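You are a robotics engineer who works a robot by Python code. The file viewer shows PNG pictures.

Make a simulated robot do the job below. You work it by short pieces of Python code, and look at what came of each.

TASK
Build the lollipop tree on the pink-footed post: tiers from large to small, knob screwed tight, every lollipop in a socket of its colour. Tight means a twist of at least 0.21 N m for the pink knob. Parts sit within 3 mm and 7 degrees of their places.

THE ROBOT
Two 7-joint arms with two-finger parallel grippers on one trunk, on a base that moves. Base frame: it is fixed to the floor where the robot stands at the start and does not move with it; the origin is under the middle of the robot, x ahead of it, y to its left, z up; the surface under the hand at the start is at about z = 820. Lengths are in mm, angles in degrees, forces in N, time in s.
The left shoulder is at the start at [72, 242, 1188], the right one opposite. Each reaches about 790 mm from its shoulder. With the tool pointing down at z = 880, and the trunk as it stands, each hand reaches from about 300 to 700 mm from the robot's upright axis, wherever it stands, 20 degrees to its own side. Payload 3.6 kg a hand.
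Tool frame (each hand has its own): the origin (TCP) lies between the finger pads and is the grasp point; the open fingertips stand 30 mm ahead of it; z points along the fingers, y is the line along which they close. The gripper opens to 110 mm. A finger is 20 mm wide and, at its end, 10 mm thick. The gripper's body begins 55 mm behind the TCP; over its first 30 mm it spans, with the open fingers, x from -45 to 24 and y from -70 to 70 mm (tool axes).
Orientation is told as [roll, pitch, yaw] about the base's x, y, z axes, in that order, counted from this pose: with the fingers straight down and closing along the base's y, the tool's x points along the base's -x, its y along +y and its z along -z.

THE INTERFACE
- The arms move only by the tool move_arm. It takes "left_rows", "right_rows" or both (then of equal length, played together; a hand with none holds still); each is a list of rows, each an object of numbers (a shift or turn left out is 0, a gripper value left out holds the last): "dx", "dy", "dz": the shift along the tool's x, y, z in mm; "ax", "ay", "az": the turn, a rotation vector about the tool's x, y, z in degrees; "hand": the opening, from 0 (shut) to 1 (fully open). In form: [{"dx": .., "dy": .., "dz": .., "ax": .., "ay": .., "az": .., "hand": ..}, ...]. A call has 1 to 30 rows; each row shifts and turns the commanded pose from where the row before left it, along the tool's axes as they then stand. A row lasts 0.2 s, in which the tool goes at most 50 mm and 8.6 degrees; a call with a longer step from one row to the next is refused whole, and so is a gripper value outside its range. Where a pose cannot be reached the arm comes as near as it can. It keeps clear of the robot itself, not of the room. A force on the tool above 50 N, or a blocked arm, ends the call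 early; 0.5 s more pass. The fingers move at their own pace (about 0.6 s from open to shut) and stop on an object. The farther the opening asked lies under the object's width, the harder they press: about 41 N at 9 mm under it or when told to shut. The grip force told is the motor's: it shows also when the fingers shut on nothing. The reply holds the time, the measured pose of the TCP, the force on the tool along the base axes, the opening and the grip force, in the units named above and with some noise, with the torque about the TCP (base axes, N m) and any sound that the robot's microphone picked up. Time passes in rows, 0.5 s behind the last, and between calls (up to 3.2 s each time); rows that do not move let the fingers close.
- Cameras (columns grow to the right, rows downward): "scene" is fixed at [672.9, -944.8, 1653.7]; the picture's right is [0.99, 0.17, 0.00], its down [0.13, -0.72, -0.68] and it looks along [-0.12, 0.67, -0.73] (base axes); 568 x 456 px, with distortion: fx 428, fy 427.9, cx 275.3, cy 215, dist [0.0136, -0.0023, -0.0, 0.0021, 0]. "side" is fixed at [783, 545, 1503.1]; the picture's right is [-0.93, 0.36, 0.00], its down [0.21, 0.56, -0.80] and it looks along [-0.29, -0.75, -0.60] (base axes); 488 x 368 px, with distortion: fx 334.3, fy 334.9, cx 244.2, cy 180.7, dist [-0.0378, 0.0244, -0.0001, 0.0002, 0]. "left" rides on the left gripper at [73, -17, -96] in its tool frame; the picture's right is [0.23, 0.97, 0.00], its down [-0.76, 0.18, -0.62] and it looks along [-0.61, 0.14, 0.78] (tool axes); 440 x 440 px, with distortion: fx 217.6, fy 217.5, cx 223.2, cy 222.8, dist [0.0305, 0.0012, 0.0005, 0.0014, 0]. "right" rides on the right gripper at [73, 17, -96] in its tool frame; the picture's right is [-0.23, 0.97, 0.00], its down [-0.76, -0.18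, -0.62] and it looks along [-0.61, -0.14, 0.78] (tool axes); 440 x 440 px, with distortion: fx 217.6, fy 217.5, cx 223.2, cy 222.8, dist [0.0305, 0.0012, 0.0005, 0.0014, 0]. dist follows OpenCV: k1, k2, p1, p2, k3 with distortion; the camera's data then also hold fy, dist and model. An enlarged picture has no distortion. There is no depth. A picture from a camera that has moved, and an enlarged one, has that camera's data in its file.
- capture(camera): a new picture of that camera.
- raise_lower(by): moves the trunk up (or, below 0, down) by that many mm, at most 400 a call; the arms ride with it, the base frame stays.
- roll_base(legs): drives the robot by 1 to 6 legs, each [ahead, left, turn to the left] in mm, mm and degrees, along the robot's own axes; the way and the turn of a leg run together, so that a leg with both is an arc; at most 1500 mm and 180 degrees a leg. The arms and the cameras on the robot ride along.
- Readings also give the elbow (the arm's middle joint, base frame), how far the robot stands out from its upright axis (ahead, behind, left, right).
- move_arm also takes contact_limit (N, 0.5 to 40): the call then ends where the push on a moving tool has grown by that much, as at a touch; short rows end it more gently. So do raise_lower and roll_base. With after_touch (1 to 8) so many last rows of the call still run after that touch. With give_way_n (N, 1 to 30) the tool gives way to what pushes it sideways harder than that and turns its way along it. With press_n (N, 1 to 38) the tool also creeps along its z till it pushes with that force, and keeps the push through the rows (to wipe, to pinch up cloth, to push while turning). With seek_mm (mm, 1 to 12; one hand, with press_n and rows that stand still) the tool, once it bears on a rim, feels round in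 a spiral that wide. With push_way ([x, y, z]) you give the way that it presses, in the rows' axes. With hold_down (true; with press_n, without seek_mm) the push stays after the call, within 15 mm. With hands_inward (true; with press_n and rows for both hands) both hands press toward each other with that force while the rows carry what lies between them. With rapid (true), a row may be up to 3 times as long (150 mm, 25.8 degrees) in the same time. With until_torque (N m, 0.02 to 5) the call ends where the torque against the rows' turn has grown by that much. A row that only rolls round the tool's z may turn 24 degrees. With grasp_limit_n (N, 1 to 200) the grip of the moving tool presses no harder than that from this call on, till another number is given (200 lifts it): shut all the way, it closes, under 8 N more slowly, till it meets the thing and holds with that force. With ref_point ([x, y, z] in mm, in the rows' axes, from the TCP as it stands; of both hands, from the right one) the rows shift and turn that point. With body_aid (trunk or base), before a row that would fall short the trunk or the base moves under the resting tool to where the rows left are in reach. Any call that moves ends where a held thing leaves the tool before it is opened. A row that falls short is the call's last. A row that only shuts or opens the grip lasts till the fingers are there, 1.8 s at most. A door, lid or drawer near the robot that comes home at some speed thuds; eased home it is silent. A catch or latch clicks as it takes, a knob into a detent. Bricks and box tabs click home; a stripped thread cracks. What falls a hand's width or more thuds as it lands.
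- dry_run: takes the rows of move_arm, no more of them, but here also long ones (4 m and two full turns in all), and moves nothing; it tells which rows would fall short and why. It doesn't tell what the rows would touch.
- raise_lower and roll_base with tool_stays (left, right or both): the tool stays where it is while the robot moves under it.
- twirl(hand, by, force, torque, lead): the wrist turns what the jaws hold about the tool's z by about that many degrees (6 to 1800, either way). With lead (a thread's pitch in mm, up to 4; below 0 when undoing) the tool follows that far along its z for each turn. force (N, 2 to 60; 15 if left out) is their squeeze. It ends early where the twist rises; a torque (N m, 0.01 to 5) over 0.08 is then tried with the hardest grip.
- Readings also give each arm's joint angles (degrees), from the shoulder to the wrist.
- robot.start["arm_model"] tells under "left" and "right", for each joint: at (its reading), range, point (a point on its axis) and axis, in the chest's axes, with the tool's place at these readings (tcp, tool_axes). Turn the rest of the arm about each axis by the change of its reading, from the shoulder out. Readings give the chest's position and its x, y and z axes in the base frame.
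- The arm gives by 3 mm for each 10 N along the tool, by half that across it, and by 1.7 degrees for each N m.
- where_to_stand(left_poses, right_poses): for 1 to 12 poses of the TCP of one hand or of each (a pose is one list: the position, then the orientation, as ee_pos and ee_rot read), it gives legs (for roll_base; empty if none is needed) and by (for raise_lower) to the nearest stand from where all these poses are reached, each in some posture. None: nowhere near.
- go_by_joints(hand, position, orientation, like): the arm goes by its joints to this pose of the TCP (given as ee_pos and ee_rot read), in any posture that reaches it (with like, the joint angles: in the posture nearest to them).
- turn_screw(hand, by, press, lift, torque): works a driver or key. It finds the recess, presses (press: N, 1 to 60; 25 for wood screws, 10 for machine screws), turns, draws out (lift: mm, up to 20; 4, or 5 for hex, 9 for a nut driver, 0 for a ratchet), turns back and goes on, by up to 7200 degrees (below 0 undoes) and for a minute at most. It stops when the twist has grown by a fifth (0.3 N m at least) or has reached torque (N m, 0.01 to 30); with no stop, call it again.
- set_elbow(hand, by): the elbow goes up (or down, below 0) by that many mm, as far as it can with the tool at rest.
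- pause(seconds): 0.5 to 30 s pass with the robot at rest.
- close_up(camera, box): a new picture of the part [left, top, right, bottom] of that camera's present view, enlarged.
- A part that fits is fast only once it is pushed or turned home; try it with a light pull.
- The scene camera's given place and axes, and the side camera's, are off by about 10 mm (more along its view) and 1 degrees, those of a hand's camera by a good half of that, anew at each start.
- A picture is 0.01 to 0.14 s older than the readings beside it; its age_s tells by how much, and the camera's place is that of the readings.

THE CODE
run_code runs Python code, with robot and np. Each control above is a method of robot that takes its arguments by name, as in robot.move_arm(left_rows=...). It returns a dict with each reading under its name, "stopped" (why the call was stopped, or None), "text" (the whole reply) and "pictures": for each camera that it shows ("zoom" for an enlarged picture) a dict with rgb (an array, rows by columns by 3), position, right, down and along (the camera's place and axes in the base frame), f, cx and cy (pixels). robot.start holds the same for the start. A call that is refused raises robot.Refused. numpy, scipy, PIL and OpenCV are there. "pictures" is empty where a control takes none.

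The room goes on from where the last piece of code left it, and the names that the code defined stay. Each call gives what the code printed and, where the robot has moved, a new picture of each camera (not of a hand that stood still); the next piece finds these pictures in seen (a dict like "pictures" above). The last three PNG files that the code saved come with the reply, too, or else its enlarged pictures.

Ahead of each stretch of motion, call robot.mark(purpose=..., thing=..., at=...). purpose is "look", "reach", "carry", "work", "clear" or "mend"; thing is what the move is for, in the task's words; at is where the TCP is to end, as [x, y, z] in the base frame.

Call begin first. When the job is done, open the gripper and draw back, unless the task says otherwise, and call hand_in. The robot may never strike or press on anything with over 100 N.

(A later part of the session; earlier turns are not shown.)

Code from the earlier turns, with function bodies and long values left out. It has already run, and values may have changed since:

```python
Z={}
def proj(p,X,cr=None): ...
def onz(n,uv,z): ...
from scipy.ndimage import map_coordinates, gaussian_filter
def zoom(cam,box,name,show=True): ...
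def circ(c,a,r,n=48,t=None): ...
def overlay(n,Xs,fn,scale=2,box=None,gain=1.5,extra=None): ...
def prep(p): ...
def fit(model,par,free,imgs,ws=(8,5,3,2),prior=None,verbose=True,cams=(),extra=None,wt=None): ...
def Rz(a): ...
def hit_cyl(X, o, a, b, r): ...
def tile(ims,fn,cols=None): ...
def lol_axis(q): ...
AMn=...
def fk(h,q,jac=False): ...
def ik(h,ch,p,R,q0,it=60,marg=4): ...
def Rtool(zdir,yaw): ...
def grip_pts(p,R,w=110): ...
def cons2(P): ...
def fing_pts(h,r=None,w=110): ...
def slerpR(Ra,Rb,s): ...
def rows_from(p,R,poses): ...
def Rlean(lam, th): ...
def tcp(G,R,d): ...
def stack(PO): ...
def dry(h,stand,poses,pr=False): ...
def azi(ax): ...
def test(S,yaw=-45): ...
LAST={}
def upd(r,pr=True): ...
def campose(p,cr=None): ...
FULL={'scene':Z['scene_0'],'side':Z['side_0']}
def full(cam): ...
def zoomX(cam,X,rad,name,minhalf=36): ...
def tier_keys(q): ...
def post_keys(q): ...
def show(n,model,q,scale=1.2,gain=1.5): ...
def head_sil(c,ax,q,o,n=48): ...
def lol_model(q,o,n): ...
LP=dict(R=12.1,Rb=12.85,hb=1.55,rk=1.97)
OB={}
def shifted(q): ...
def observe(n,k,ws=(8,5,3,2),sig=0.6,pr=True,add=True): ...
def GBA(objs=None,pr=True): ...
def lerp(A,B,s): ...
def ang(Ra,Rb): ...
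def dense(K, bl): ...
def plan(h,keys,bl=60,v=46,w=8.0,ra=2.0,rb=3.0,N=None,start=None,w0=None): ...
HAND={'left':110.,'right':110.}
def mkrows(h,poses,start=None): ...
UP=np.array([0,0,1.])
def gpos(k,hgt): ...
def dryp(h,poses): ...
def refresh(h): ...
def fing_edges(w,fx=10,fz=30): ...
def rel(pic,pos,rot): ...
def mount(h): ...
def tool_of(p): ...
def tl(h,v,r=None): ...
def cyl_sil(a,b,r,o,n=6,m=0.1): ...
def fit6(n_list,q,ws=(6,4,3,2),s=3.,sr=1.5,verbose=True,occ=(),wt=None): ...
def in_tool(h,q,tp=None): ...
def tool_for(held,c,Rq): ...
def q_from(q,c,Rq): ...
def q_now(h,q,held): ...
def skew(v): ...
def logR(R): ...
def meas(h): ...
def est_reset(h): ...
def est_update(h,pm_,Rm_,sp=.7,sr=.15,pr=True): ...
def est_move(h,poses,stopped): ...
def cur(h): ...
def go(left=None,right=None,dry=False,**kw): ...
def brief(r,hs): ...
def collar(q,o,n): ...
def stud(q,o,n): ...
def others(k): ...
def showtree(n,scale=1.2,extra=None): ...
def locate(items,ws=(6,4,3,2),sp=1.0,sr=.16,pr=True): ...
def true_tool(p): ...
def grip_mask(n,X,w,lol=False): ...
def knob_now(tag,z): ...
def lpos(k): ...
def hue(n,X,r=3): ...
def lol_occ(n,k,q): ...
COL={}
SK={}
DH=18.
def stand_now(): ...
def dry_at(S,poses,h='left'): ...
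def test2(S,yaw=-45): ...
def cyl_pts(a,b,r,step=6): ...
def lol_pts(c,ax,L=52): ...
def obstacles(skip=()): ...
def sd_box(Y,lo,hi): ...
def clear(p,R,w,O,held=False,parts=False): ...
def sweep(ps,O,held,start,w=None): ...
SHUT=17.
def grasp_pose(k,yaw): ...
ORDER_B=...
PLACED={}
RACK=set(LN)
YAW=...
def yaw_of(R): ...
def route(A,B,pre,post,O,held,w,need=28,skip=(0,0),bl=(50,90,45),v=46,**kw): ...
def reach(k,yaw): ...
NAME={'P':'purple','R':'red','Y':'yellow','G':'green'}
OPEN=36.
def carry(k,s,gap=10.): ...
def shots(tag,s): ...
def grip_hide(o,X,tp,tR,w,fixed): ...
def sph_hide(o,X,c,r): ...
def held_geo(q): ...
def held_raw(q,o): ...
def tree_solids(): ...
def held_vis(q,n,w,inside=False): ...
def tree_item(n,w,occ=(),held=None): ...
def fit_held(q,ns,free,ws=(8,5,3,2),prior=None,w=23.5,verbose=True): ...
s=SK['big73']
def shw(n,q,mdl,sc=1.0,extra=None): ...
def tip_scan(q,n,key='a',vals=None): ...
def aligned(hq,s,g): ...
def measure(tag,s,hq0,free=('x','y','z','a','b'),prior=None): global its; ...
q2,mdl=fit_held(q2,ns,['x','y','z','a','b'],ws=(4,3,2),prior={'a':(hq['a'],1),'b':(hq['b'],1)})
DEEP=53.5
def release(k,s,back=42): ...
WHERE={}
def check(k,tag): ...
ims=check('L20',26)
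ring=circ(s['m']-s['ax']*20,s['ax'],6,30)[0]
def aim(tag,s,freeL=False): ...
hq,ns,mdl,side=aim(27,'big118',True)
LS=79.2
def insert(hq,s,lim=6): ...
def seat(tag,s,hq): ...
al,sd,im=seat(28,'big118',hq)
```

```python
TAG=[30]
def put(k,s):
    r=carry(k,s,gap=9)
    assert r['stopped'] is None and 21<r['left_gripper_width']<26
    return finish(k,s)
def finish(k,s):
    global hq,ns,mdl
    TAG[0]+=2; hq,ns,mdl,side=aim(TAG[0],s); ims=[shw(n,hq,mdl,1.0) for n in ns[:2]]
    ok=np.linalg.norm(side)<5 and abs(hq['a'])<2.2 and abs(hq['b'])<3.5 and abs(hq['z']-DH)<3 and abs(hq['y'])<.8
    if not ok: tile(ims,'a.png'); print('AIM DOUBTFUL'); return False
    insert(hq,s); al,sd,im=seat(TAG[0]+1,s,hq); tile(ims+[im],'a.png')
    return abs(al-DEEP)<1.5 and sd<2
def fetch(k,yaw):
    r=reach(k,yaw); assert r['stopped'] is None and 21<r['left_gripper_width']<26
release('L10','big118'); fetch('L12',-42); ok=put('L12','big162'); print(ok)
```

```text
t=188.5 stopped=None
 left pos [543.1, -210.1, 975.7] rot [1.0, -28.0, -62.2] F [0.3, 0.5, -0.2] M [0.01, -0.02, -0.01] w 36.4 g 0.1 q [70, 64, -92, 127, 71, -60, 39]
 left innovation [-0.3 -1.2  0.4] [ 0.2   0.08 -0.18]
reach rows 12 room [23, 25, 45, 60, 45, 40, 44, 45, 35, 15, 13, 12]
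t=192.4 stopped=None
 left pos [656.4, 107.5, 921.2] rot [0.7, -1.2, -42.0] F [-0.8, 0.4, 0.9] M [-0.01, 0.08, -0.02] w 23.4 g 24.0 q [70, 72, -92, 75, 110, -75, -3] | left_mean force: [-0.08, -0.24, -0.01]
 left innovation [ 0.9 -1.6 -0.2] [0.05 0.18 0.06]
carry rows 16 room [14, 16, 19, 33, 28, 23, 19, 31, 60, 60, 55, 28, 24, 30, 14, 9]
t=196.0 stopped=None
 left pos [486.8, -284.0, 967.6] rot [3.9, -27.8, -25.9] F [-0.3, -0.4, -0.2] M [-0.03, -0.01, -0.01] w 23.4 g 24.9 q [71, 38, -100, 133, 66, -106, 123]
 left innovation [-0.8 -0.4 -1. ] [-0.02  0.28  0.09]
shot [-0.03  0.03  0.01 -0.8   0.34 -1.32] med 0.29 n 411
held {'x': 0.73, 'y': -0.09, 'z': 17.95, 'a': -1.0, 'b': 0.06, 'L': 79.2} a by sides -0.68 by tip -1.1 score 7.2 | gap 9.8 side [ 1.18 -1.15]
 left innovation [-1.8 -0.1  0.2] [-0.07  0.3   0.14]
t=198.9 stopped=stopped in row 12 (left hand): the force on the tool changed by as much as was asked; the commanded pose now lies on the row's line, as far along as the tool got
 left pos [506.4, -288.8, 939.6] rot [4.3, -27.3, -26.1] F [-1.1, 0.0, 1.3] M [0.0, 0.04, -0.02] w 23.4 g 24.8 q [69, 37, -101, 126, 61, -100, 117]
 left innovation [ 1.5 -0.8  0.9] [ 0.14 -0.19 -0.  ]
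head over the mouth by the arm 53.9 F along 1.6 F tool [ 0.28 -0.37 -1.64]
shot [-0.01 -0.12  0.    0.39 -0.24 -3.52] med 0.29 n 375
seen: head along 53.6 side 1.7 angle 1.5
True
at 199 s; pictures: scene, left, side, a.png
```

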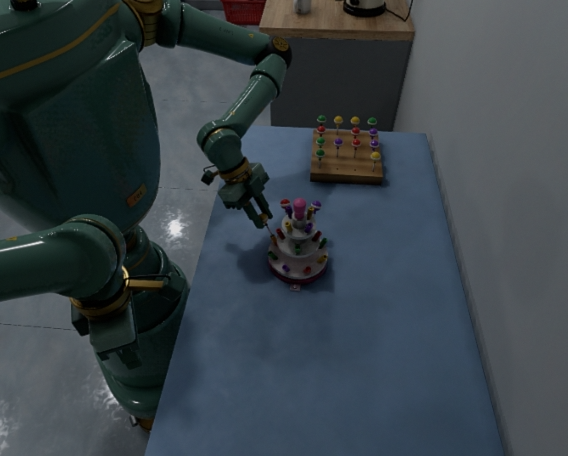

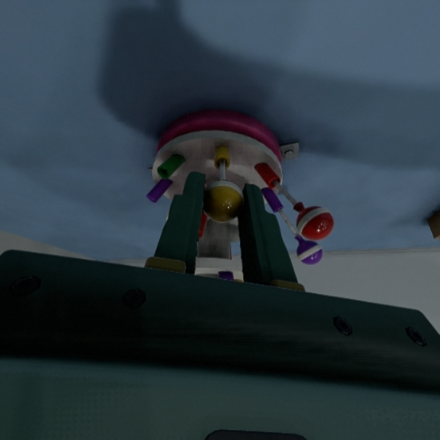

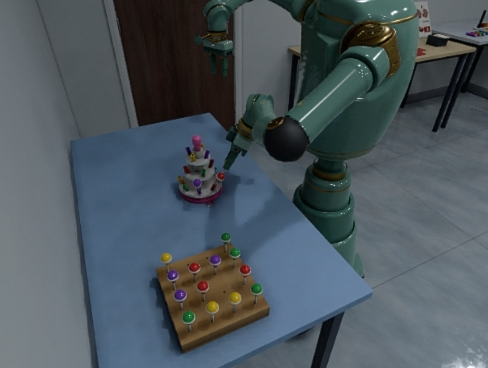

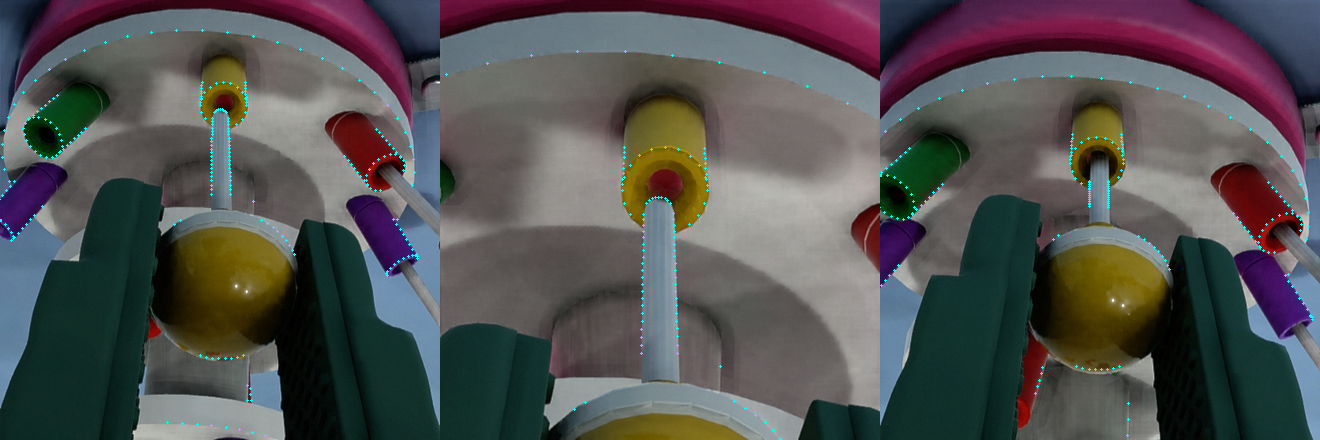

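```python
YAW.update({'big-153':-145,'mid-175':-175})
p,R=cur('left'); print(dryp('left',[(p+SK['big162']['ax']*43,R)]))
release('L12','big162'); fetch('L03',-120); ok=put('L03','big-153'); print(ok)
```

```text
every row is in reach
t=200.3 stopped=None
 left pos [488.2, -280.9, 977.4] rot [4.2, -27.5, -26.1] F [-0.6, -0.4, 0.2] M [0.01, -0.02, 0.02] w 36.2 g 0.2 q [72, 39, -99, 134, 68, -108, 123]
 left innovation [1.2 0.6 1.2] [ 0.11 -0.21 -0.05]
reach rows 17 room [19, 19, 25, 41, 53, 60, 60, 60, 52, 52, 49, 49, 48, 38, 14, 10, 9]
t=205.0 stopped=None
 left pos [599.9, 160.4, 922.6] rot [1.3, 0.6, -119.8] F [-1.4, 0.5, 1.4] M [0.0, 0.04, -0.01] w 23.4 g 24.6 q [77, 83, -103, 83, 110, -68, -87] | left_mean force: [-0.07, -0.29, 0.69]
 left innovation [-0.7  0.6  1. ] [0.19 0.06 0.16]
carry rows 19 room [9, 9, 16, 35, 35, 45, 56, 60, 60, 60, 60, 60, 60, 43, 25, 21, 24, 15, 9]
t=209.2 stopped=None
 left pos [495.5, -374.1, 969.4] rot [4.2, 28.0, -143.7] F [-0.1, -1.0, 0.1] M [0.03, 0.03, 0.01] w 23.4 g 24.4 q [84, 6, -108, 104, 99, -120, 13]
 left innovation [-0.3 -1.2 -0.3] [-0.04 -0.12  0.22]
shot [ 0.09  0.24 -0.   -1.05  0.45 -0.78] med 0.53 n 459
held {'x': -0.9, 'y': -0.1, 'z': 19.07, 'a': -1.21, 'b': 1.52, 'L': 79.2} a by sides -1.43 by tip -1.1 score 4.0 | gap 8.2 side [-3.8   2.88]
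 left innovation [-0.8 -1.3 -0.4] [-0.13 -0.26  0.28]
t=212.0 stopped=None
 left pos [512.3, -366.4, 939.2] rot [2.4, 29.3, -144.0] F [-1.0, -0.2, 3.7] M [0.07, -0.03, 0.02] w 23.4 g 24.5 q [80, 7, -110, 99, 94, -118, 8]
 left innovation [ 0.2 -0.7  0.1] [ 0.23 -0.24 -0.1 ]
head over the mouth by the arm 52.4 F along 3.7 F tool [ 0.98 -0.27 -3.7 ]
shot [ 0.12  0.3   0.01 -0.82  1.74 -0.57] med 0.49 n 452
seen: head along 53.2 side 0.4 angle 0.1
True
at 212 s; pictures: scene, left, side, a.png
```

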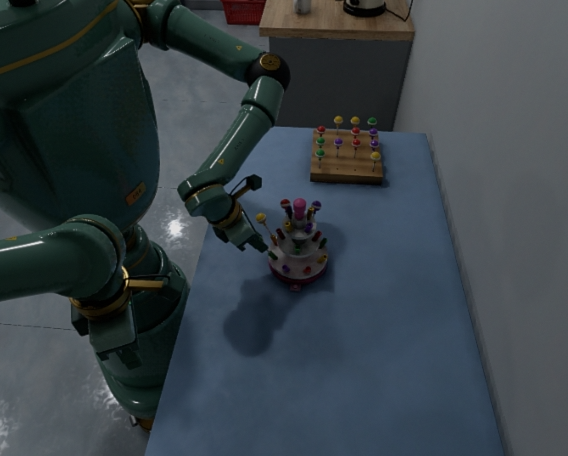

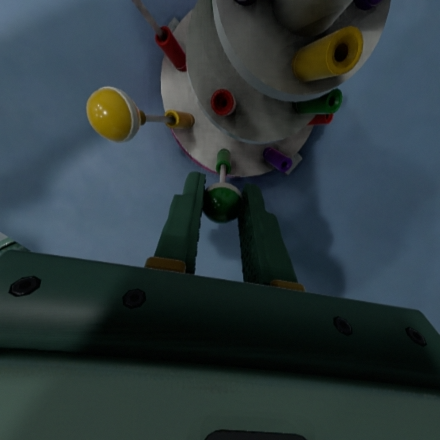

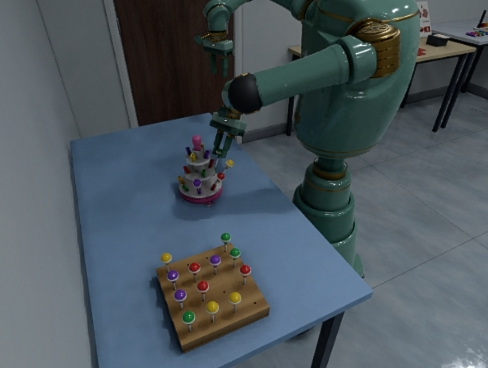

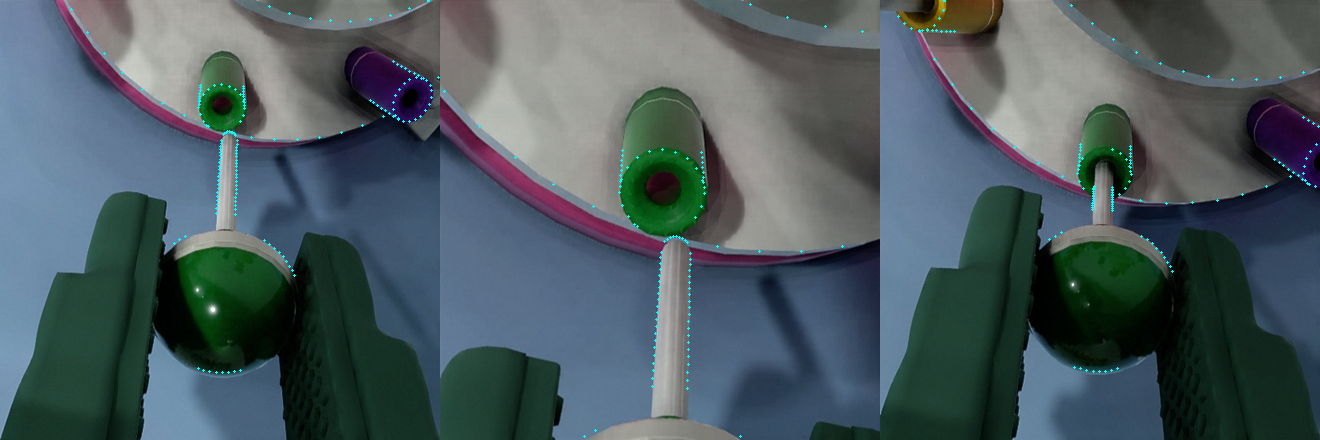

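```python
def finish(k,s):
    global hq,ns,mdl
    TAG[0]+=2; hq,ns,mdl,side=aim(TAG[0],s); ims=[shw(n,hq,mdl,1.0) for n in ns[:2]]
    ok=np.linalg.norm(side)<6 and abs(hq['a'])<2.3 and abs(hq['b'])<3.5 and abs(hq['z']-DH)<3 and abs(hq['y'])<.8
    if not ok: tile(ims,'a.png'); print('AIM DOUBTFUL'); return False
    insert(hq,s); al,sd,im=seat(TAG[0]+1,s,hq); tile(ims+[im],'a.png')
    return abs(al-DEEP)<1.5 and sd<2.2
release('L03','big-153'); fetch('L02',-135); ok=put('L02','mid-175'); print(ok)
```

```text
t=213.6 stopped=None
 left pos [494.6, -375.1, 976.6] rot [2.6, 29.2, -144.0] F [0.1, -0.8, 0.3] M [-0.01, 0.01, 0.0] w 36.3 g 0.0 q [86, 5, -109, 103, 102, -121, 14]
 left innovation [ 0.5 -0.4  0.6] [ 0.08 -0.27 -0.13]
reach rows 15 room [16, 15, 24, 26, 43, 54, 60, 60, 60, 60, 53, 38, 20, 17, 15]
t=218.1 stopped=None
 left pos [606.8, 104.5, 922.4] rot [1.1, 0.9, -135.1] F [0.0, 0.1, 1.0] M [-0.01, 0.06, 0.03] w 23.1 g 24.2 q [70, 79, -96, 89, 105, -70, -90] | left_mean force: [-0.15, -0.03, 0.1]
 left innovation [1.3 0.7 0.5] [ 0.21  0.13 -0.05]
carry rows 16 room [8, 8, 14, 35, 29, 33, 38, 54, 60, 60, 36, 22, 25, 16, 12, 7]
t=221.6 stopped=None
 left pos [518.4, -325.4, 1025.5] rot [-0.1, 20.5, -175.2] F [0.0, 0.2, -0.9] M [0.02, 0.0, 0.04] w 23.1 g 24.3 q [88, 26, -101, 119, 96, -110, -29]
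 left innovation [ 0.8 -0.8 -1. ] [ 0.02  0.1  -0.14]
shot [-0.23  0.07  0.13 -1.73  0.94 -1.29] med 0.48 n 841
held {'x': -0.49, 'y': -0.13, 'z': 18.47, 'a': -0.99, 'b': 1.57, 'L': 79.2} a by sides -0.99 by tip -1.0 score 4.5 | gap 8.4 side [-2.75  2.4 ]
 left innovation [-0.5  0.  -0.2] [-0.15  0.22 -0.22]
t=224.2 stopped=None
 left pos [531.4, -325.0, 994.4] rot [-1.9, 22.0, -175.0] F [-1.3, 1.6, 3.2] M [0.13, -0.03, 0.05] w 23.1 g 24.4 q [85, 24, -103, 115, 90, -109, -30]
 left innovation [ 0.5 -1.   1.8] [ 0.09 -0.2   0.11]
head over the mouth by the arm 52.3 F along 3.4 F tool [ 0.12 -1.82 -3.34]
shot [-0.2   0.05  0.18 -0.88  0.84 -0.09] med 0.49 n 620
seen: head along 53.7 side 0.8 angle 0.4
True
at 224 s; pictures: scene, left, side, a.png
```

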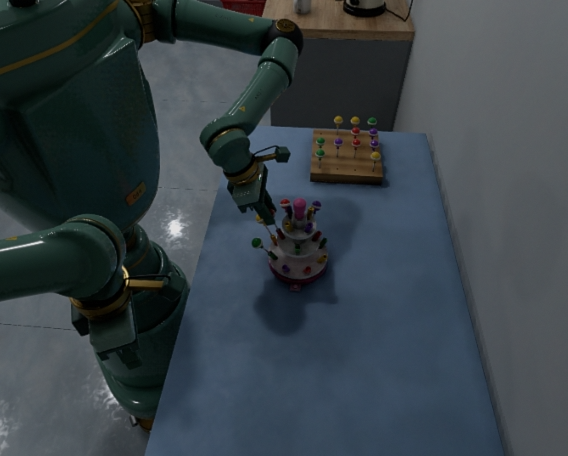

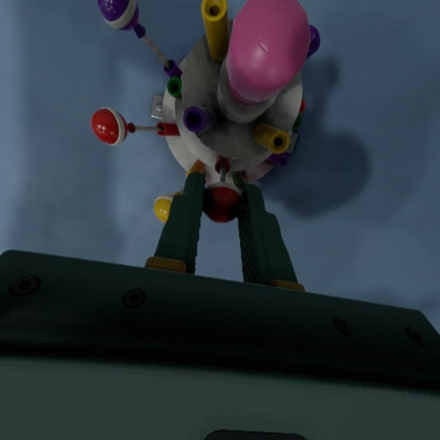

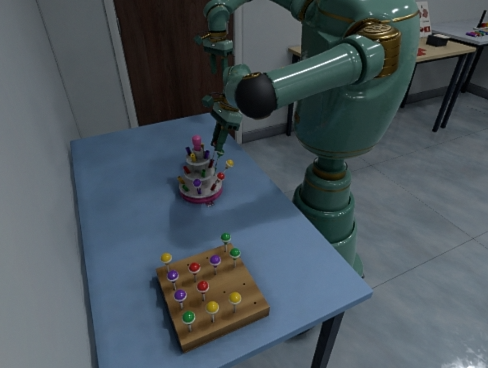

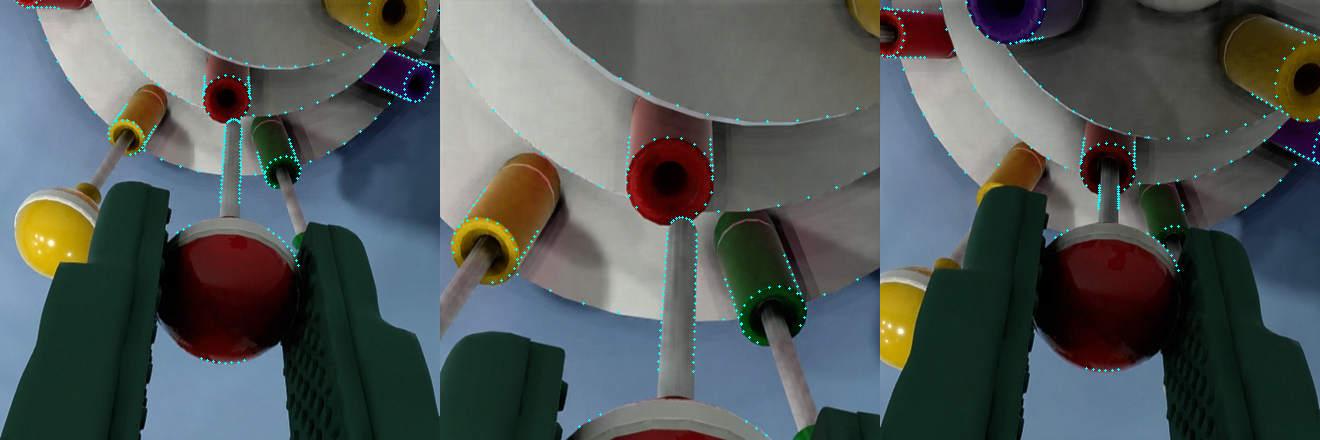

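```python
for k in RACK: OB[k]['ty']=1.0
release('L02','mid-175'); fetch('L11',-120); ok=put('L11','small140'); print(ok)
```

```text
t=226.0 stopped=None
 left pos [516.5, -325.7, 1032.0] rot [-1.9, 22.0, -175.0] F [0.1, -0.1, -1.0] M [0.02, -0.05, -0.01] w 36.1 g 0.0 q [91, 24, -102, 120, 98, -112, -25]
 left innovation [0.5 0.7 0.4] [ 0.05 -0.13  0.09]
reach rows 13 room [14, 9, 21, 41, 60, 60, 60, 57, 55, 34, 13, 10, 8]
t=230.0 stopped=None
 left pos [662.7, 52.8, 921.1] rot [1.8, 0.0, -120.1] F [-0.3, -0.6, 1.5] M [0.0, 0.05, 0.0] w 23.3 g 24.5 q [70, 67, -90, 78, 106, -76, -72] | left_mean force: [-0.09, -0.06, 0.49]
 left innovation [ 2.5 -1.1 -0.4] [ 0.09 -0.04 -0.09]
carry rows 16 room [9, 9, 16, 34, 45, 44, 56, 60, 60, 60, 60, 60, 42, 29, 13, 7]
t=233.8 stopped=None
 left pos [551.0, -276.0, 1078.8] rot [0.0, -17.2, -39.9] F [-0.1, 1.3, 0.0] M [-0.02, -0.01, 0.01] w 23.3 g 24.9 q [96, 45, -98, 124, 99, -88, 82]
 left innovation [0.5 0.  0.5] [-0.15 -0.09  0.16]
shot [-0.24 -0.04  0.09  0.09 -1.66 -1.37] med 0.46 n 785
held {'x': -0.51, 'y': -0.02, 'z': 18.3, 'a': -0.14, 'b': -0.87, 'L': 79.2} a by sides -0.07 by tip -0.2 score 7.8 | gap 9.3 side [-0.38 -0.96]
 left innovation [-0.8  0.8  0.2] [-0.2  -0.27  0.15]
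t=236.8 stopped=stopped in row 11 (left hand): the force on the tool changed by as much as was asked; the commanded pose now lies on the row's line, as far along as the tool got
 left pos [560.9, -282.8, 1044.5] rot [0.5, -16.5, -40.0] F [0.0, 0.5, 2.2] M [0.03, 0.03, 0.06] w 23.3 g 24.2 q [92, 43, -99, 120, 94, -86, 81]
 left innovation [ 2.  -0.4  0.5] [-0.17  0.25 -0.12]
head over the mouth by the arm 53.6 F along 2.2 F tool [-0.32  0.41 -2.19]
shot [-0.24  0.01  0.01  0.51 -1.92 -2.41] med 0.45 n 633
seen: head along 53.5 side 0.5 angle 0.5
True
at 237 s; pictures: scene, left, side, a.png
```

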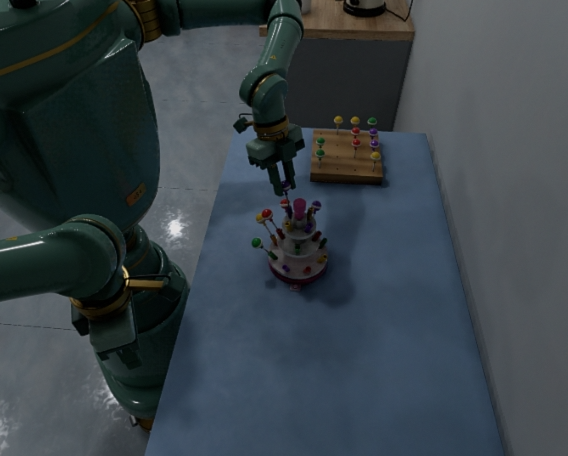

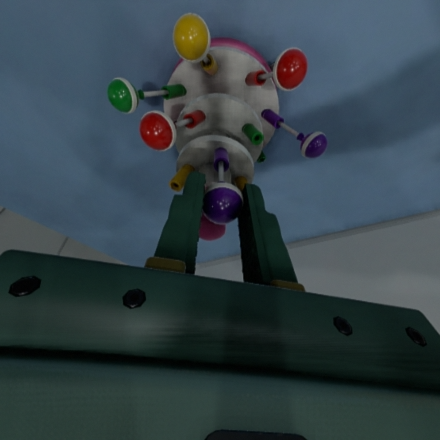

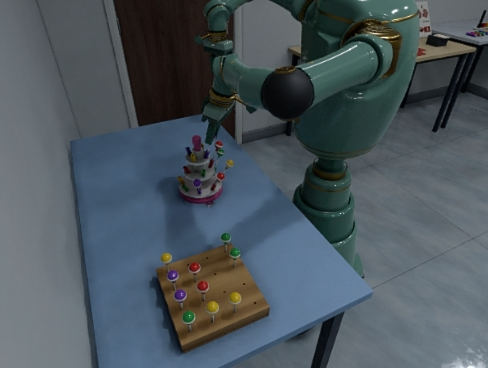

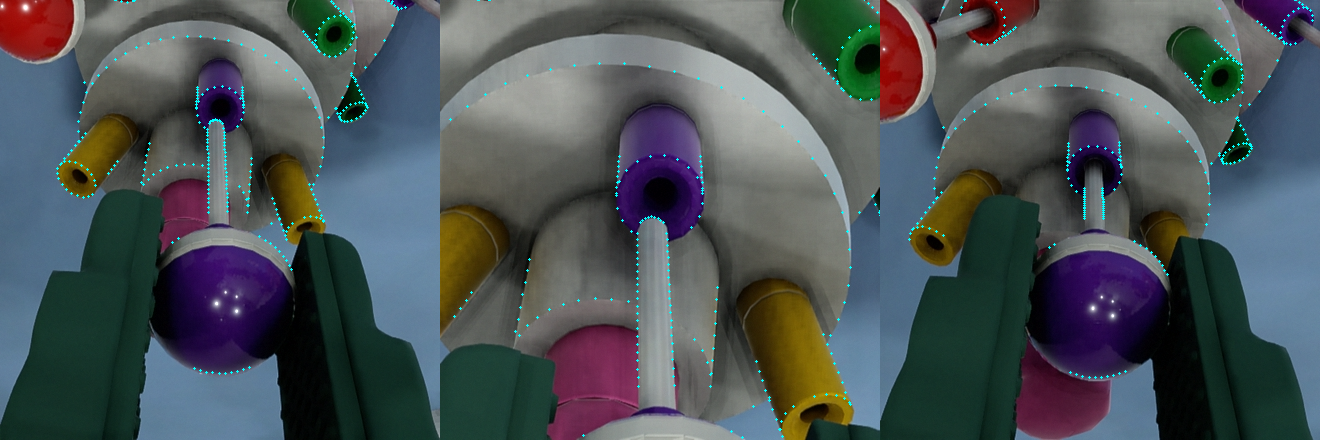

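```python
release('L11','small140')
x0,y0,h0=stand_now()
zoom('scene',[60,190,260,390],'s_col',False); zoom('side',[270,120,400,290],'d_col',False)
Xs=np.vstack([circ([x0,y0,z],[0,0,1],r,60)[0] for z,r in((820,100),(760,130),(600,170))])
tile([overlay('s_col',Xs,None,1.2,gain=2),overlay('d_col',Xs,None,1.45,gain=2)],'a.png')
for c in('scene','side'): full(c)
E=[onz(FULL['scene'],uv,819) for uv in[(235,126),(147,455)]]; print(E)
def test3(S):
    out=[]
    x0,y0,h0=stand_now(); x,y,hd=S; home=Rz(hd-h0)@(np.array([620,-100,1050])-[x0,y0,0])+[x,y,0]
    for k,nm in ORDER_B:
        s=SK[nm]; R=Rtool(-s['ax'],YAW[nm]); m,ax=s['m'],s['ax']; pg,Rg=grasp_pose(k,-45)
        ok,tx=dry_at(S,[(home,Rg),(pg+UP*110,Rg),(pg-UP*4,Rg),(pg+UP*120,Rg),(m+ax*130+UP*20,R),(m+ax*106,R),(m+ax*68,R)])
        if not ok: out.append((nm,tx[24:150]))
    print(S,out)
YAW['big28']=-152
for S in[(195,-360,-15),(185,-360,-15),(180,-360,-20)]: test3(S)
```

```text
t=238.4 stopped=None
 left pos [550.6, -275.2, 1086.3] rot [0.5, -16.5, -40.0] F [-0.2, 0.1, -0.5] M [-0.03, 0.02, 0.01] w 36.4 g 0.0 q [98, 45, -98, 124, 102, -90, 82]
 left innovation [ 0.9 -0.1  0.8] [-0.18  0.21 -0.11]
[array([314.86, 197.86, 819.  ]), array([ 405.84, -782.05,  819.  ])]
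(195, -360, -15) []
(185, -360, -15) []
(180, -360, -20) []
at 238 s; pictures: scene, left, side, a.png
```

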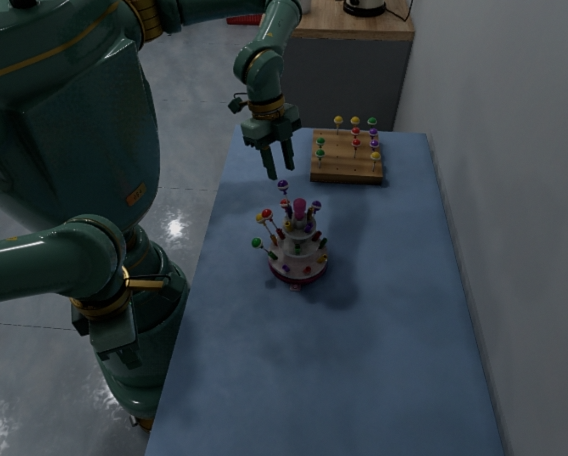

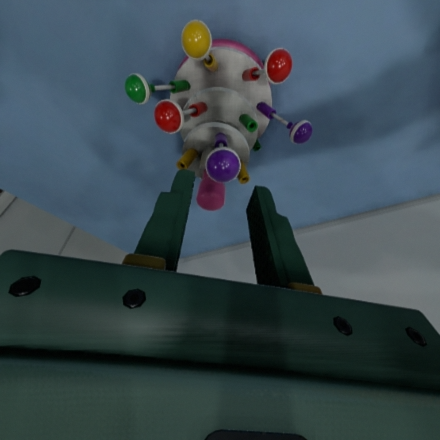

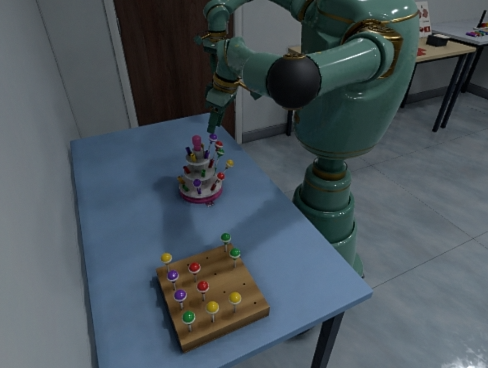

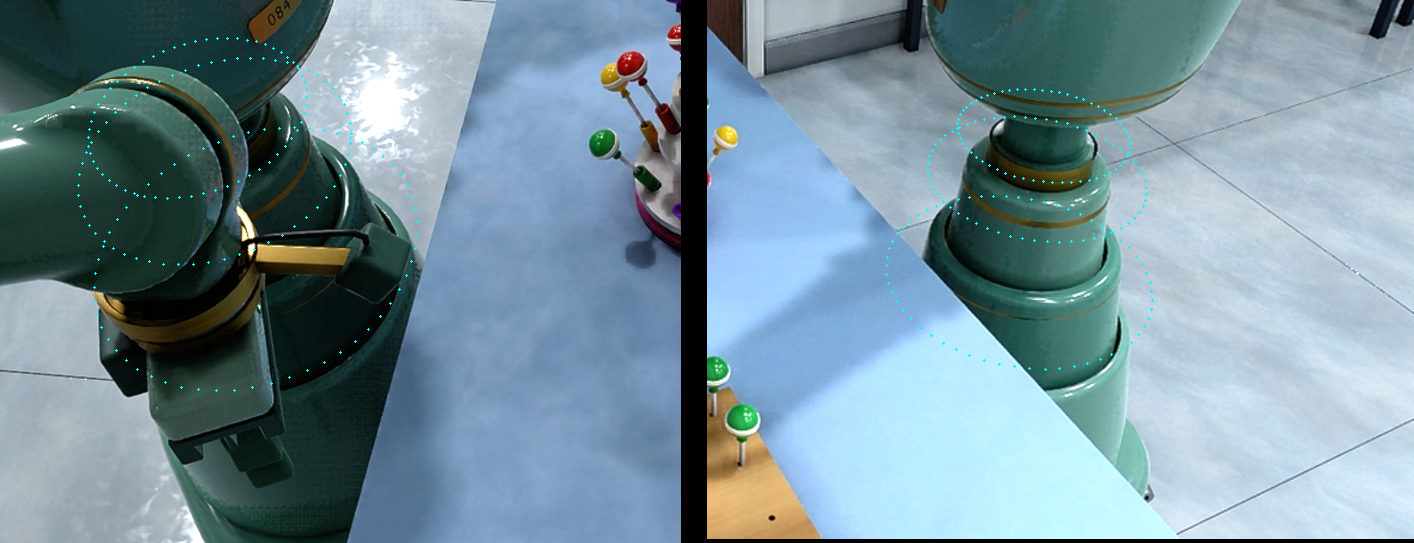

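```python
YAW['big28']=20
D=np.array([190-x0,-360-y0,0]); pg,Rg=grasp_pose('L33',-40); B=(pg+UP*95-D,Rg,OPEN)
ps,c=route(cur('left'),B,[],[B],obstacles(),False,OPEN,need=28,skip=(50,0),bl=(90,),rb=2.5); print(len(ps),c.round())
robot.mark(purpose='reach',thing='green lollipop',at=pg.round(1).tolist())
r=go(left=ps)
a=Rz(-h0)@D
r=robot.roll_base(legs=[[float(a[0]),float(a[1]),0]]); upd(r); est_reset('left'); est_reset('right')
# the hand's true place from the lollipops under it
def locate_rack(tag,ks):
    items=[]
    for k in ks:
        n=f'l{tag}_{k}'
        if zoomX('left',lpos(k),30,n) is None: continue
        o=campose(Z[n])[1]; X,Tt,v=head_sil(lpos(k),lol_axis(OB[k]),LP,o); v=v&~grip_hide(o,X,*true_tool(Z[n]),HAND['left'],False)
        if v.sum()>10: items.append((n,X,Tt,v))
    return locate(items,ws=(14,9,5,3,2)),items
(tp,tR),items=locate_rack(60,sorted(RACK)); print(tp,cur('left')[0],len(items))
tile([overlay(n,X[v],None,.6) for n,X,Tt,v in items[:6]],'a.png')
```

```text
14 [19. 17. 29. 60. 60. 60. 60. 60. 60. 60. 60. 60. 60. 60.]
t=241.8 stopped=None
 left pos [667.7, 219.3, 1017.3] rot [0.0, -2.1, -40.0] F [-0.3, -0.1, 0.4] M [-0.02, 0.0, -0.02] w 36.4 g 0.0 q [87, 76, -98, 58, 124, -90, -18]
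 left innovation [-0.4 -1.1  0.9] [-0.33 -0.07  0.01]
t: 243.8
left_ee_pos: [749.3, 170.9, 1015.3]
left_ee_rot: [0.0, -2.1, -40.0]
left_wrist_force: [0.3, 0.7, -0.6]
left_moment: [-0.01, 0.01, 0.0]
left_gripper_width: 36.4
left_grasp_force: 0.0
left_joint angles: [86.9, 76.2, -97.5, 58.3, 124.1, -89.6, -18.0]
left_elbow: [465.9, 127.8, 1270.8]
right_ee_pos: [491.8, -746.7, 1088.8]
right_ee_rot: [-0.2, -0.1, -150.0]
right_wrist_force: [0.0, 0.2, -0.2]
right_moment: [-0.01, 0.02, 0.0]
right_gripper_width: 44.6
right_grasp_force: 0.1
right_joint angles: [121.8, 62.9, -124.5, 120.3, -110.5, 90.4, -18.4]
right_elbow: [255.0, -898.1, 1348.0]
trunk travel left (down, up): [-401.0, 362.0]
robot x, y, heading: [187.9, -360.5, -14.3]
stands out: [482.0, 306.0, 714.0, 583.0]
chest position: [215.1, -363.7, 1288.0]
chest axes: [[0.9659, -0.2485, -0.0731], [0.2492, 0.9685, 0.0001], [0.0708, -0.0183, 0.9973]]
shot [ 0.1  -0.27 -0.26  0.92 -1.4  -0.8 ] med 0.52 n 248
[ 749.67  172.66 1016.16] [ 750.18  171.22 1015.94] 8
at 244 s; pictures: scene, right, left, side, a.png
```

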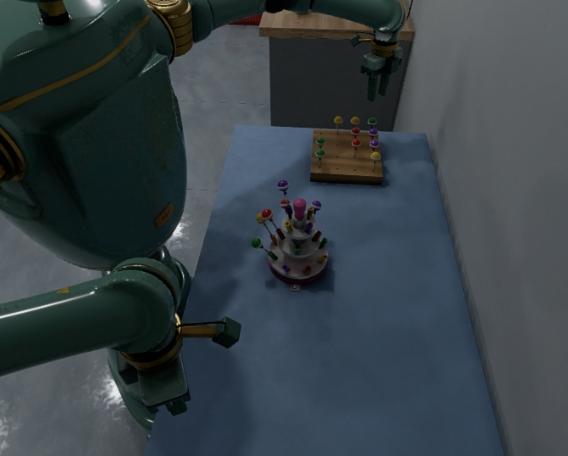

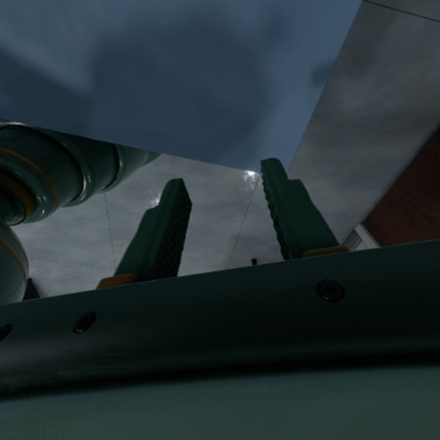

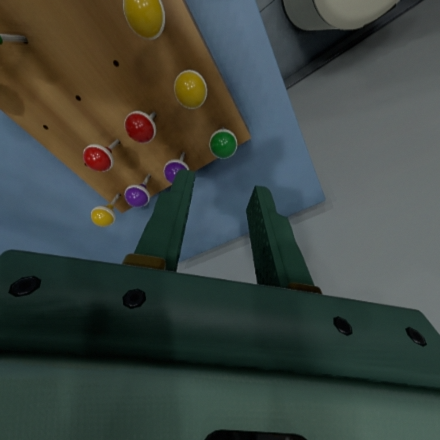

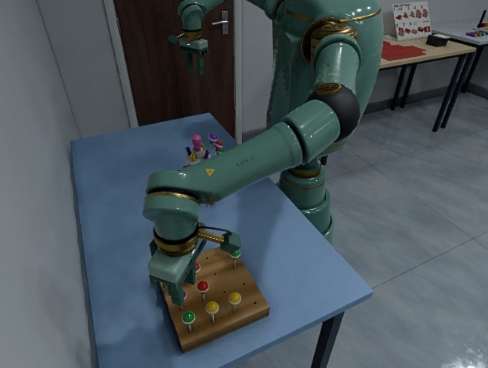

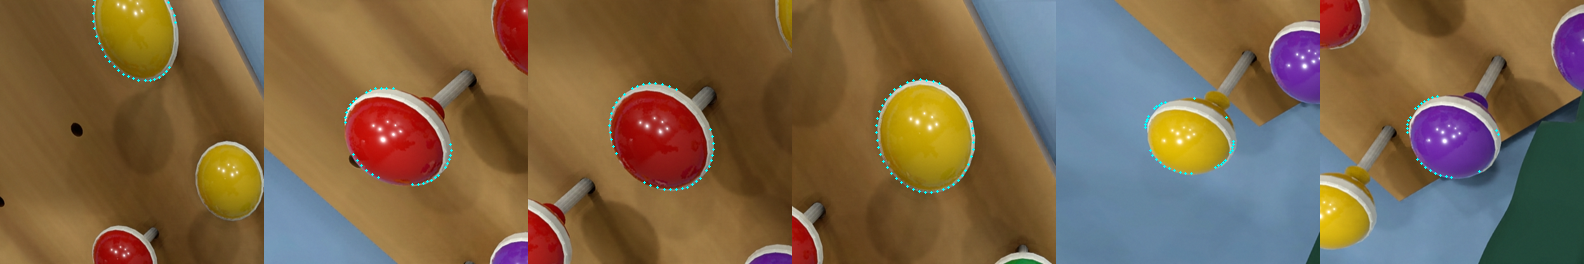

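```python
est_update('left',tp,tR,.5,.25)
def arm_room():
    p,R=cur('left'); w=p-R[:,2]*190; e=np.array(LAST['left_elbow']); sh=np.array(LAST['chest position'])+np.array(LAST['chest axes']).T@AMn['left']['pt'][1]
    O=obstacles(); out=[]
    for a,b in((e,w),(sh,e)):
        t=np.clip((O-a)@(b-a)/((b-a)@(b-a)),0,1); out.append(round(np.linalg.norm(O-a-np.outer(t,b-a),axis=1).min()-55))
    print('elbow',e,'room fore/upper arm',out)
pg,Rg=grasp_pose('L33',-40)
ps=plan('left',[(pg,Rg,OPEN)],v=32,ra=1.5,rb=3)
r=go(left=ps+[(pg,Rg,OPEN),(pg,Rg,SHUT)]); assert r['stopped'] is None and 21<r['left_gripper_width']<26
ok=put('L33','big28'); print(ok); arm_room()
```

```text
left innovation [-0.5  1.4  0.2] [-0.19  0.27  0.06]
t=246.8 stopped=None
 left pos [750.2, 171.5, 922.4] rot [0.3, -1.7, -40.0] F [-1.3, 0.9, 1.5] M [-0.01, 0.04, -0.02] w 23.4 g 24.6 q [72, 68, -97, 47, 126, -74, -29] | left_mean force: [0.01, 0.07, 0.84]
 left innovation [-0.8 -0.8  1.3] [ 0.22  0.09 -0.04]
carry rows 16 room [11, 11, 16, 34, 24, 27, 21, 36, 52, 60, 60, 53, 41, 30, 14, 9]
t=250.4 stopped=None
 left pos [706.0, -265.4, 968.1] rot [-4.3, 27.6, 18.8] F [0.5, 0.0, 0.2] M [0.02, -0.01, 0.01] w 23.4 g 24.6 q [88, 37, -108, 72, 147, -91, 87]
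 left innovation [-0.4 -2.   0.1] [ 0.01 -0.32 -0.11]
shot [ 0.03 -0.02  0.19 -0.09  0.31  0.31] med 0.58 n 475
held {'x': -1.28, 'y': -0.21, 'z': 18.12, 'a': -0.46, 'b': 0.83, 'L': 79.2} a by sides -0.32 by tip -0.5 score 4.4 | gap 8.8 side [-1.33 -0.63]
 left innovation [ 0.1 -1.4  0.4] [-0.01 -0.11 -0.27]
t=253.1 stopped=stopped in row 11 (left hand): the force on the tool changed by as much as was asked; the commanded pose now lies on the row's line, as far along as the tool got
 left pos [691.7, -269.6, 939.5] rot [-5.4, 28.3, 18.8] F [-0.6, 0.2, 1.2] M [0.03, 0.01, -0.03] w 23.4 g 24.9 q [84, 37, -107, 73, 144, -86, 86]
 left innovation [ 0.4 -0.1 -0.2] [-0.11 -0.22  0.03]
head over the mouth by the arm 55.1 F along 0.8 F tool [ 1.01  0.31 -0.85]
shot [ 0.13  0.03  0.19 -0.22  0.17  0.57] med 0.52 n 471
seen: head along 54.1 side 1.0 angle 0.5
True
elbow [ 587.2  -36.1 1225.6] room fore/upper arm [143, 245]
at 253 s; pictures: scene, left, side, a.png
```

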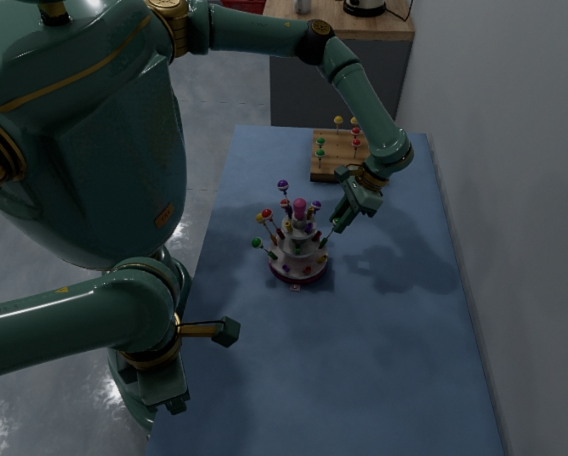

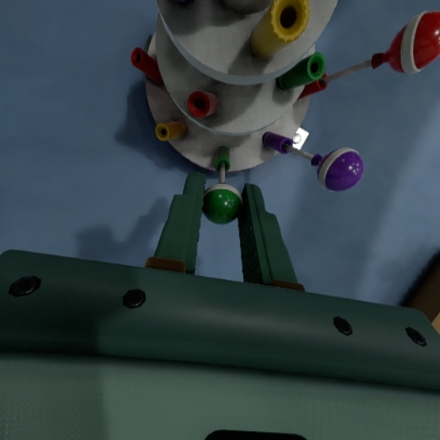

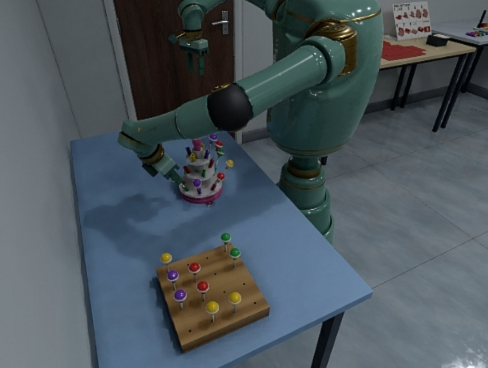

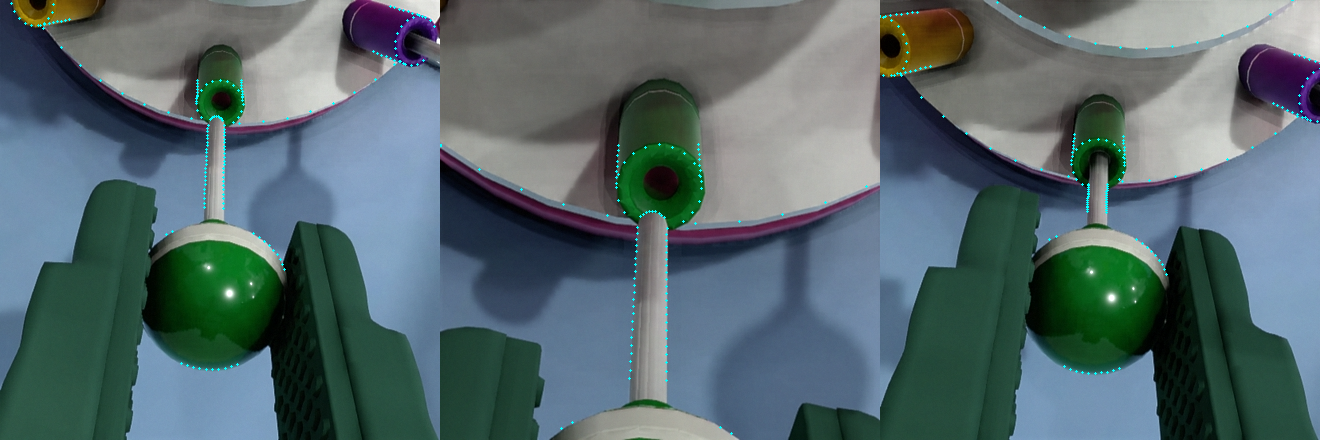

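```python
release('L33','big28'); fetch('L30',-25); ok=put('L30','big-17'); print(ok); arm_room()
```

```text
t=254.6 stopped=None
 left pos [709.1, -258.7, 977.8] rot [-5.4, 28.3, 18.8] F [0.4, 0.7, 0.2] M [0.02, 0.0, 0.03] w 36.4 g 0.1 q [88, 38, -106, 72, 148, -92, 87]
 left innovation [-0.4  0.6  0.5] [-0.09 -0.15  0.01]
reach rows 11 room [24, 26, 40, 60, 60, 60, 60, 40, 17, 14, 10]
t=258.0 stopped=None
 left pos [764.0, 7.3, 920.5] rot [-0.1, -1.5, -24.8] F [-0.9, -0.5, 1.1] M [0.02, 0.06, 0.01] w 23.3 g 24.5 q [77, 64, -99, 73, 111, -75, 20] | left_mean force: [-0.3, 0.11, 0.14]
 left innovation [-1.4 -0.1 -0.5] [0.32 0.19 0.18]
carry rows 15 room [11, 11, 14, 44, 60, 60, 60, 60, 60, 50, 25, 23, 29, 14, 9]
t=262.1 stopped=None
 left pos [714.9, -352.8, 969.5] rot [-1.4, 27.9, -20.5] F [-0.5, -0.4, 0.4] M [0.01, 0.01, 0.03] w 23.3 g 24.5 q [81, 9, -95, 42, 144, -124, 71]
 left innovation [ 0.5  0.9 -0. ] [ 0.06 -0.28 -0.19]
shot [ 0.21 -0.04  0.18 -0.31  0.84 -0.93] med 0.52 n 484
held {'x': -1.84, 'y': -0.12, 'z': 17.35, 'a': 0.61, 'b': -0.02, 'L': 79.2} a by sides 0.44 by tip 0.6 score 6.8 | gap 10.2 side [-1.46  0.75]
 left innovation [0.7 0.  0.3] [ 0.12 -0.04 -0.36]
t=264.7 stopped=None
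 left pos [696.8, -346.9, 938.6] rot [-1.8, 27.6, -20.3] F [2.3, -0.2, 3.2] M [0.08, -0.02, 0.0] w 23.3 g 24.9 q [78, 12, -95, 48, 139, -118, 71]
 left innovation [1.1 1.1 1.5] [-0.02  0.15  0.07]
head over the mouth by the arm 52.6 F along 3.9 F tool [-0.5   0.49 -3.88]
shot [ 0.03  0.08  0.21 -1.51  0.27 -0.25] med 0.57 n 494
seen: head along 53.9 side 0.0 angle 0.2
True
elbow [ 591.2 -172.  1196. ] room fore/upper arm [94, 138]
at 265 s; pictures: scene, left, side, a.png
```

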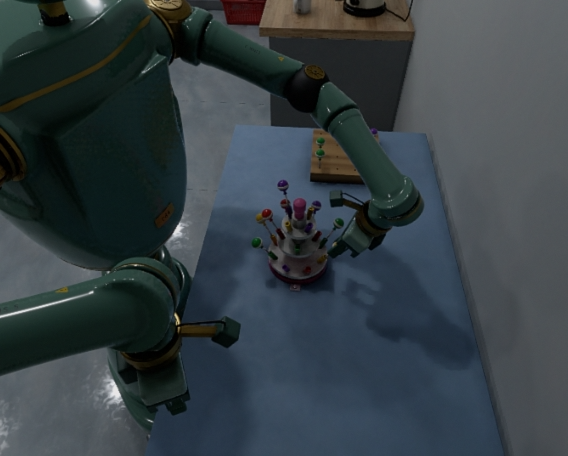

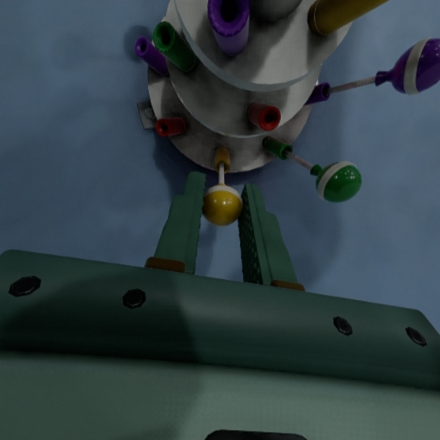

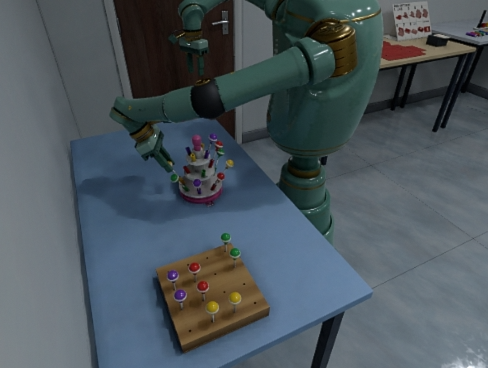

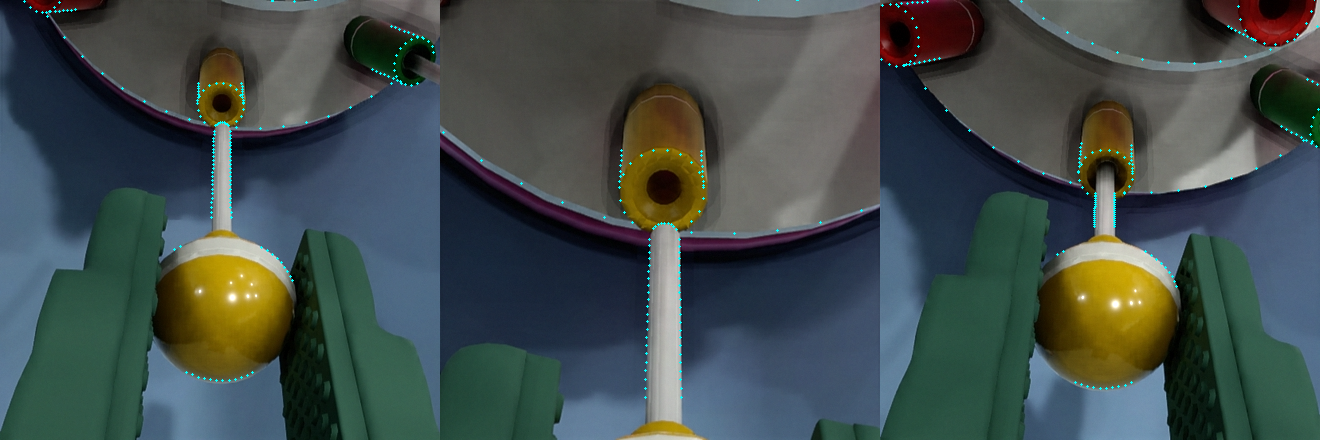

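```python
chN=(np.array(LAST['chest position']),np.array(LAST['chest axes']).T); qn=np.array(LAST['left_joint angles']); O=obstacles(['L30'])
def room_q(q):
    p,R,J,pts_=fk('left',q,True); W=pts_@chN[1].T+chN[0]; out=[]
    for a,b in((W[3],W[5]),(W[1],W[3])):
        t=np.clip((O-a)@(b-a)/((b-a)@(b-a)),0,1); out.append(round(np.linalg.norm(O-a-np.outer(t,b-a),axis=1).min()-55))
    return W[3].round(),out
for nm in('big-62','big-107','mid-85','small-130','small-40'):
    s=SK[nm]; print(nm)
    for j3 in(-50,-75,-95,-115,-140):
        q0=qn.copy(); q0[2]=j3; q0[6]=30
        q,e=ik('left',chN,s['m']+s['ax']*71,Rtool(-s['ax'],YAW[nm]),q0,marg=0)
        print('  ',q.round(),round(e,1),*room_q(q))
```

```text
big-62
   [  73.    0.  -88.   54.  126. -136.   59.] 0.0 [ 567. -234. 1171.] [64, 84]
   [  77.   -0.  -98.   54.  130. -127.   54.] 0.0 [ 574. -237. 1190.] [75, 103]
   [  81.   -1. -106.   54.  134. -120.   50.] 0.0 [ 577. -242. 1206.] [84, 117]
   [  85.   -2. -114.   54.  138. -115.   46.] 0.0 [ 578. -248. 1221.] [91, 131]
   [  86.   -3. -117.   54.  140. -112.   45.] 0.0 [ 578. -251. 1228.] [94, 136]
big-107
   [  71.    3.  -96.   86.  118. -141.   48.] 0.0 [ 568. -218. 1159.] [49, 80]
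   [  77.    2. -103.   86.  118. -131.   43.] 0.0 [ 576. -225. 1185.] [66, 101]
   [  82.    1. -109.   86.  119. -122.   39.] 0.0 [ 580. -233. 1208.] [82, 122]
   [  86.   -1. -115.   86.  120. -114.   36.] 0.0 [ 582. -243. 1229.] [96, 140]
   [  88.   -2. -117.   86.  120. -112.   35.] 0.0 [ 582. -246. 1237.] [100, 147]
mid-85
   [  77.   13.  -89.   89.  128. -138.   57.] 0.0 [ 590. -169. 1192.] [92, 136]
   [  83.   13.  -97.   89.  127. -127.   51.] 0.0 [ 597. -172. 1221.] [107, 159]
   [  88.   12. -104.   89.  127. -118.   46.] 0.0 [ 601. -177. 1247.] [119, 180]
   [  94.   10. -110.   89.  128. -110.   42.] 0.0 [ 602. -185. 1271.] [125, 199]
   [  96.    9. -114.   89.  129. -105.   39.] 0.0 [ 601. -191. 1285.] [128, 209]
small-130
   [  79.   22.  -86.  117.  127. -144.   34.] 0.1 [ 597. -122. 1208.] [123, 179]
   [  84.   22.  -91.  117.  124. -135.   30.] 0.0 [ 601. -123. 1230.] [132, 195]
   [  90.   21.  -97.  117.  121. -125.   24.] 0.0 [ 605. -126. 1260.] [143, 216]
   [  97.   20. -104.  117.  119. -114.   20.] 0.0 [ 606. -132. 1292.] [153, 237]
   [ 101.   19. -108.  117.  118. -108.   17.] 0.0 [ 605. -137. 1311.] [158, 248]
small-40
   [  84.   24.  -86.   88.  138. -129.   86.] 0.0 [ 601. -113. 1233.] [152, 203]
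   [  90.   24.  -95.   88.  138. -119.   80.] 0.0 [ 605. -114. 1261.] [162, 223]
   [  96.   23. -103.   88.  139. -111.   74.] 0.0 [ 606. -118. 1287.] [166, 239]
   [ 101.   21. -111.   88.  141. -103.   69.] 0.0 [ 605. -125. 1312.] [168, 253]
   [ 105.   20. -116.   88.  142.  -98.   66.] 0.0 [ 603. -131. 1328.] [169, 261]
at 265 s; pictures: none, as the robot has not moved
```

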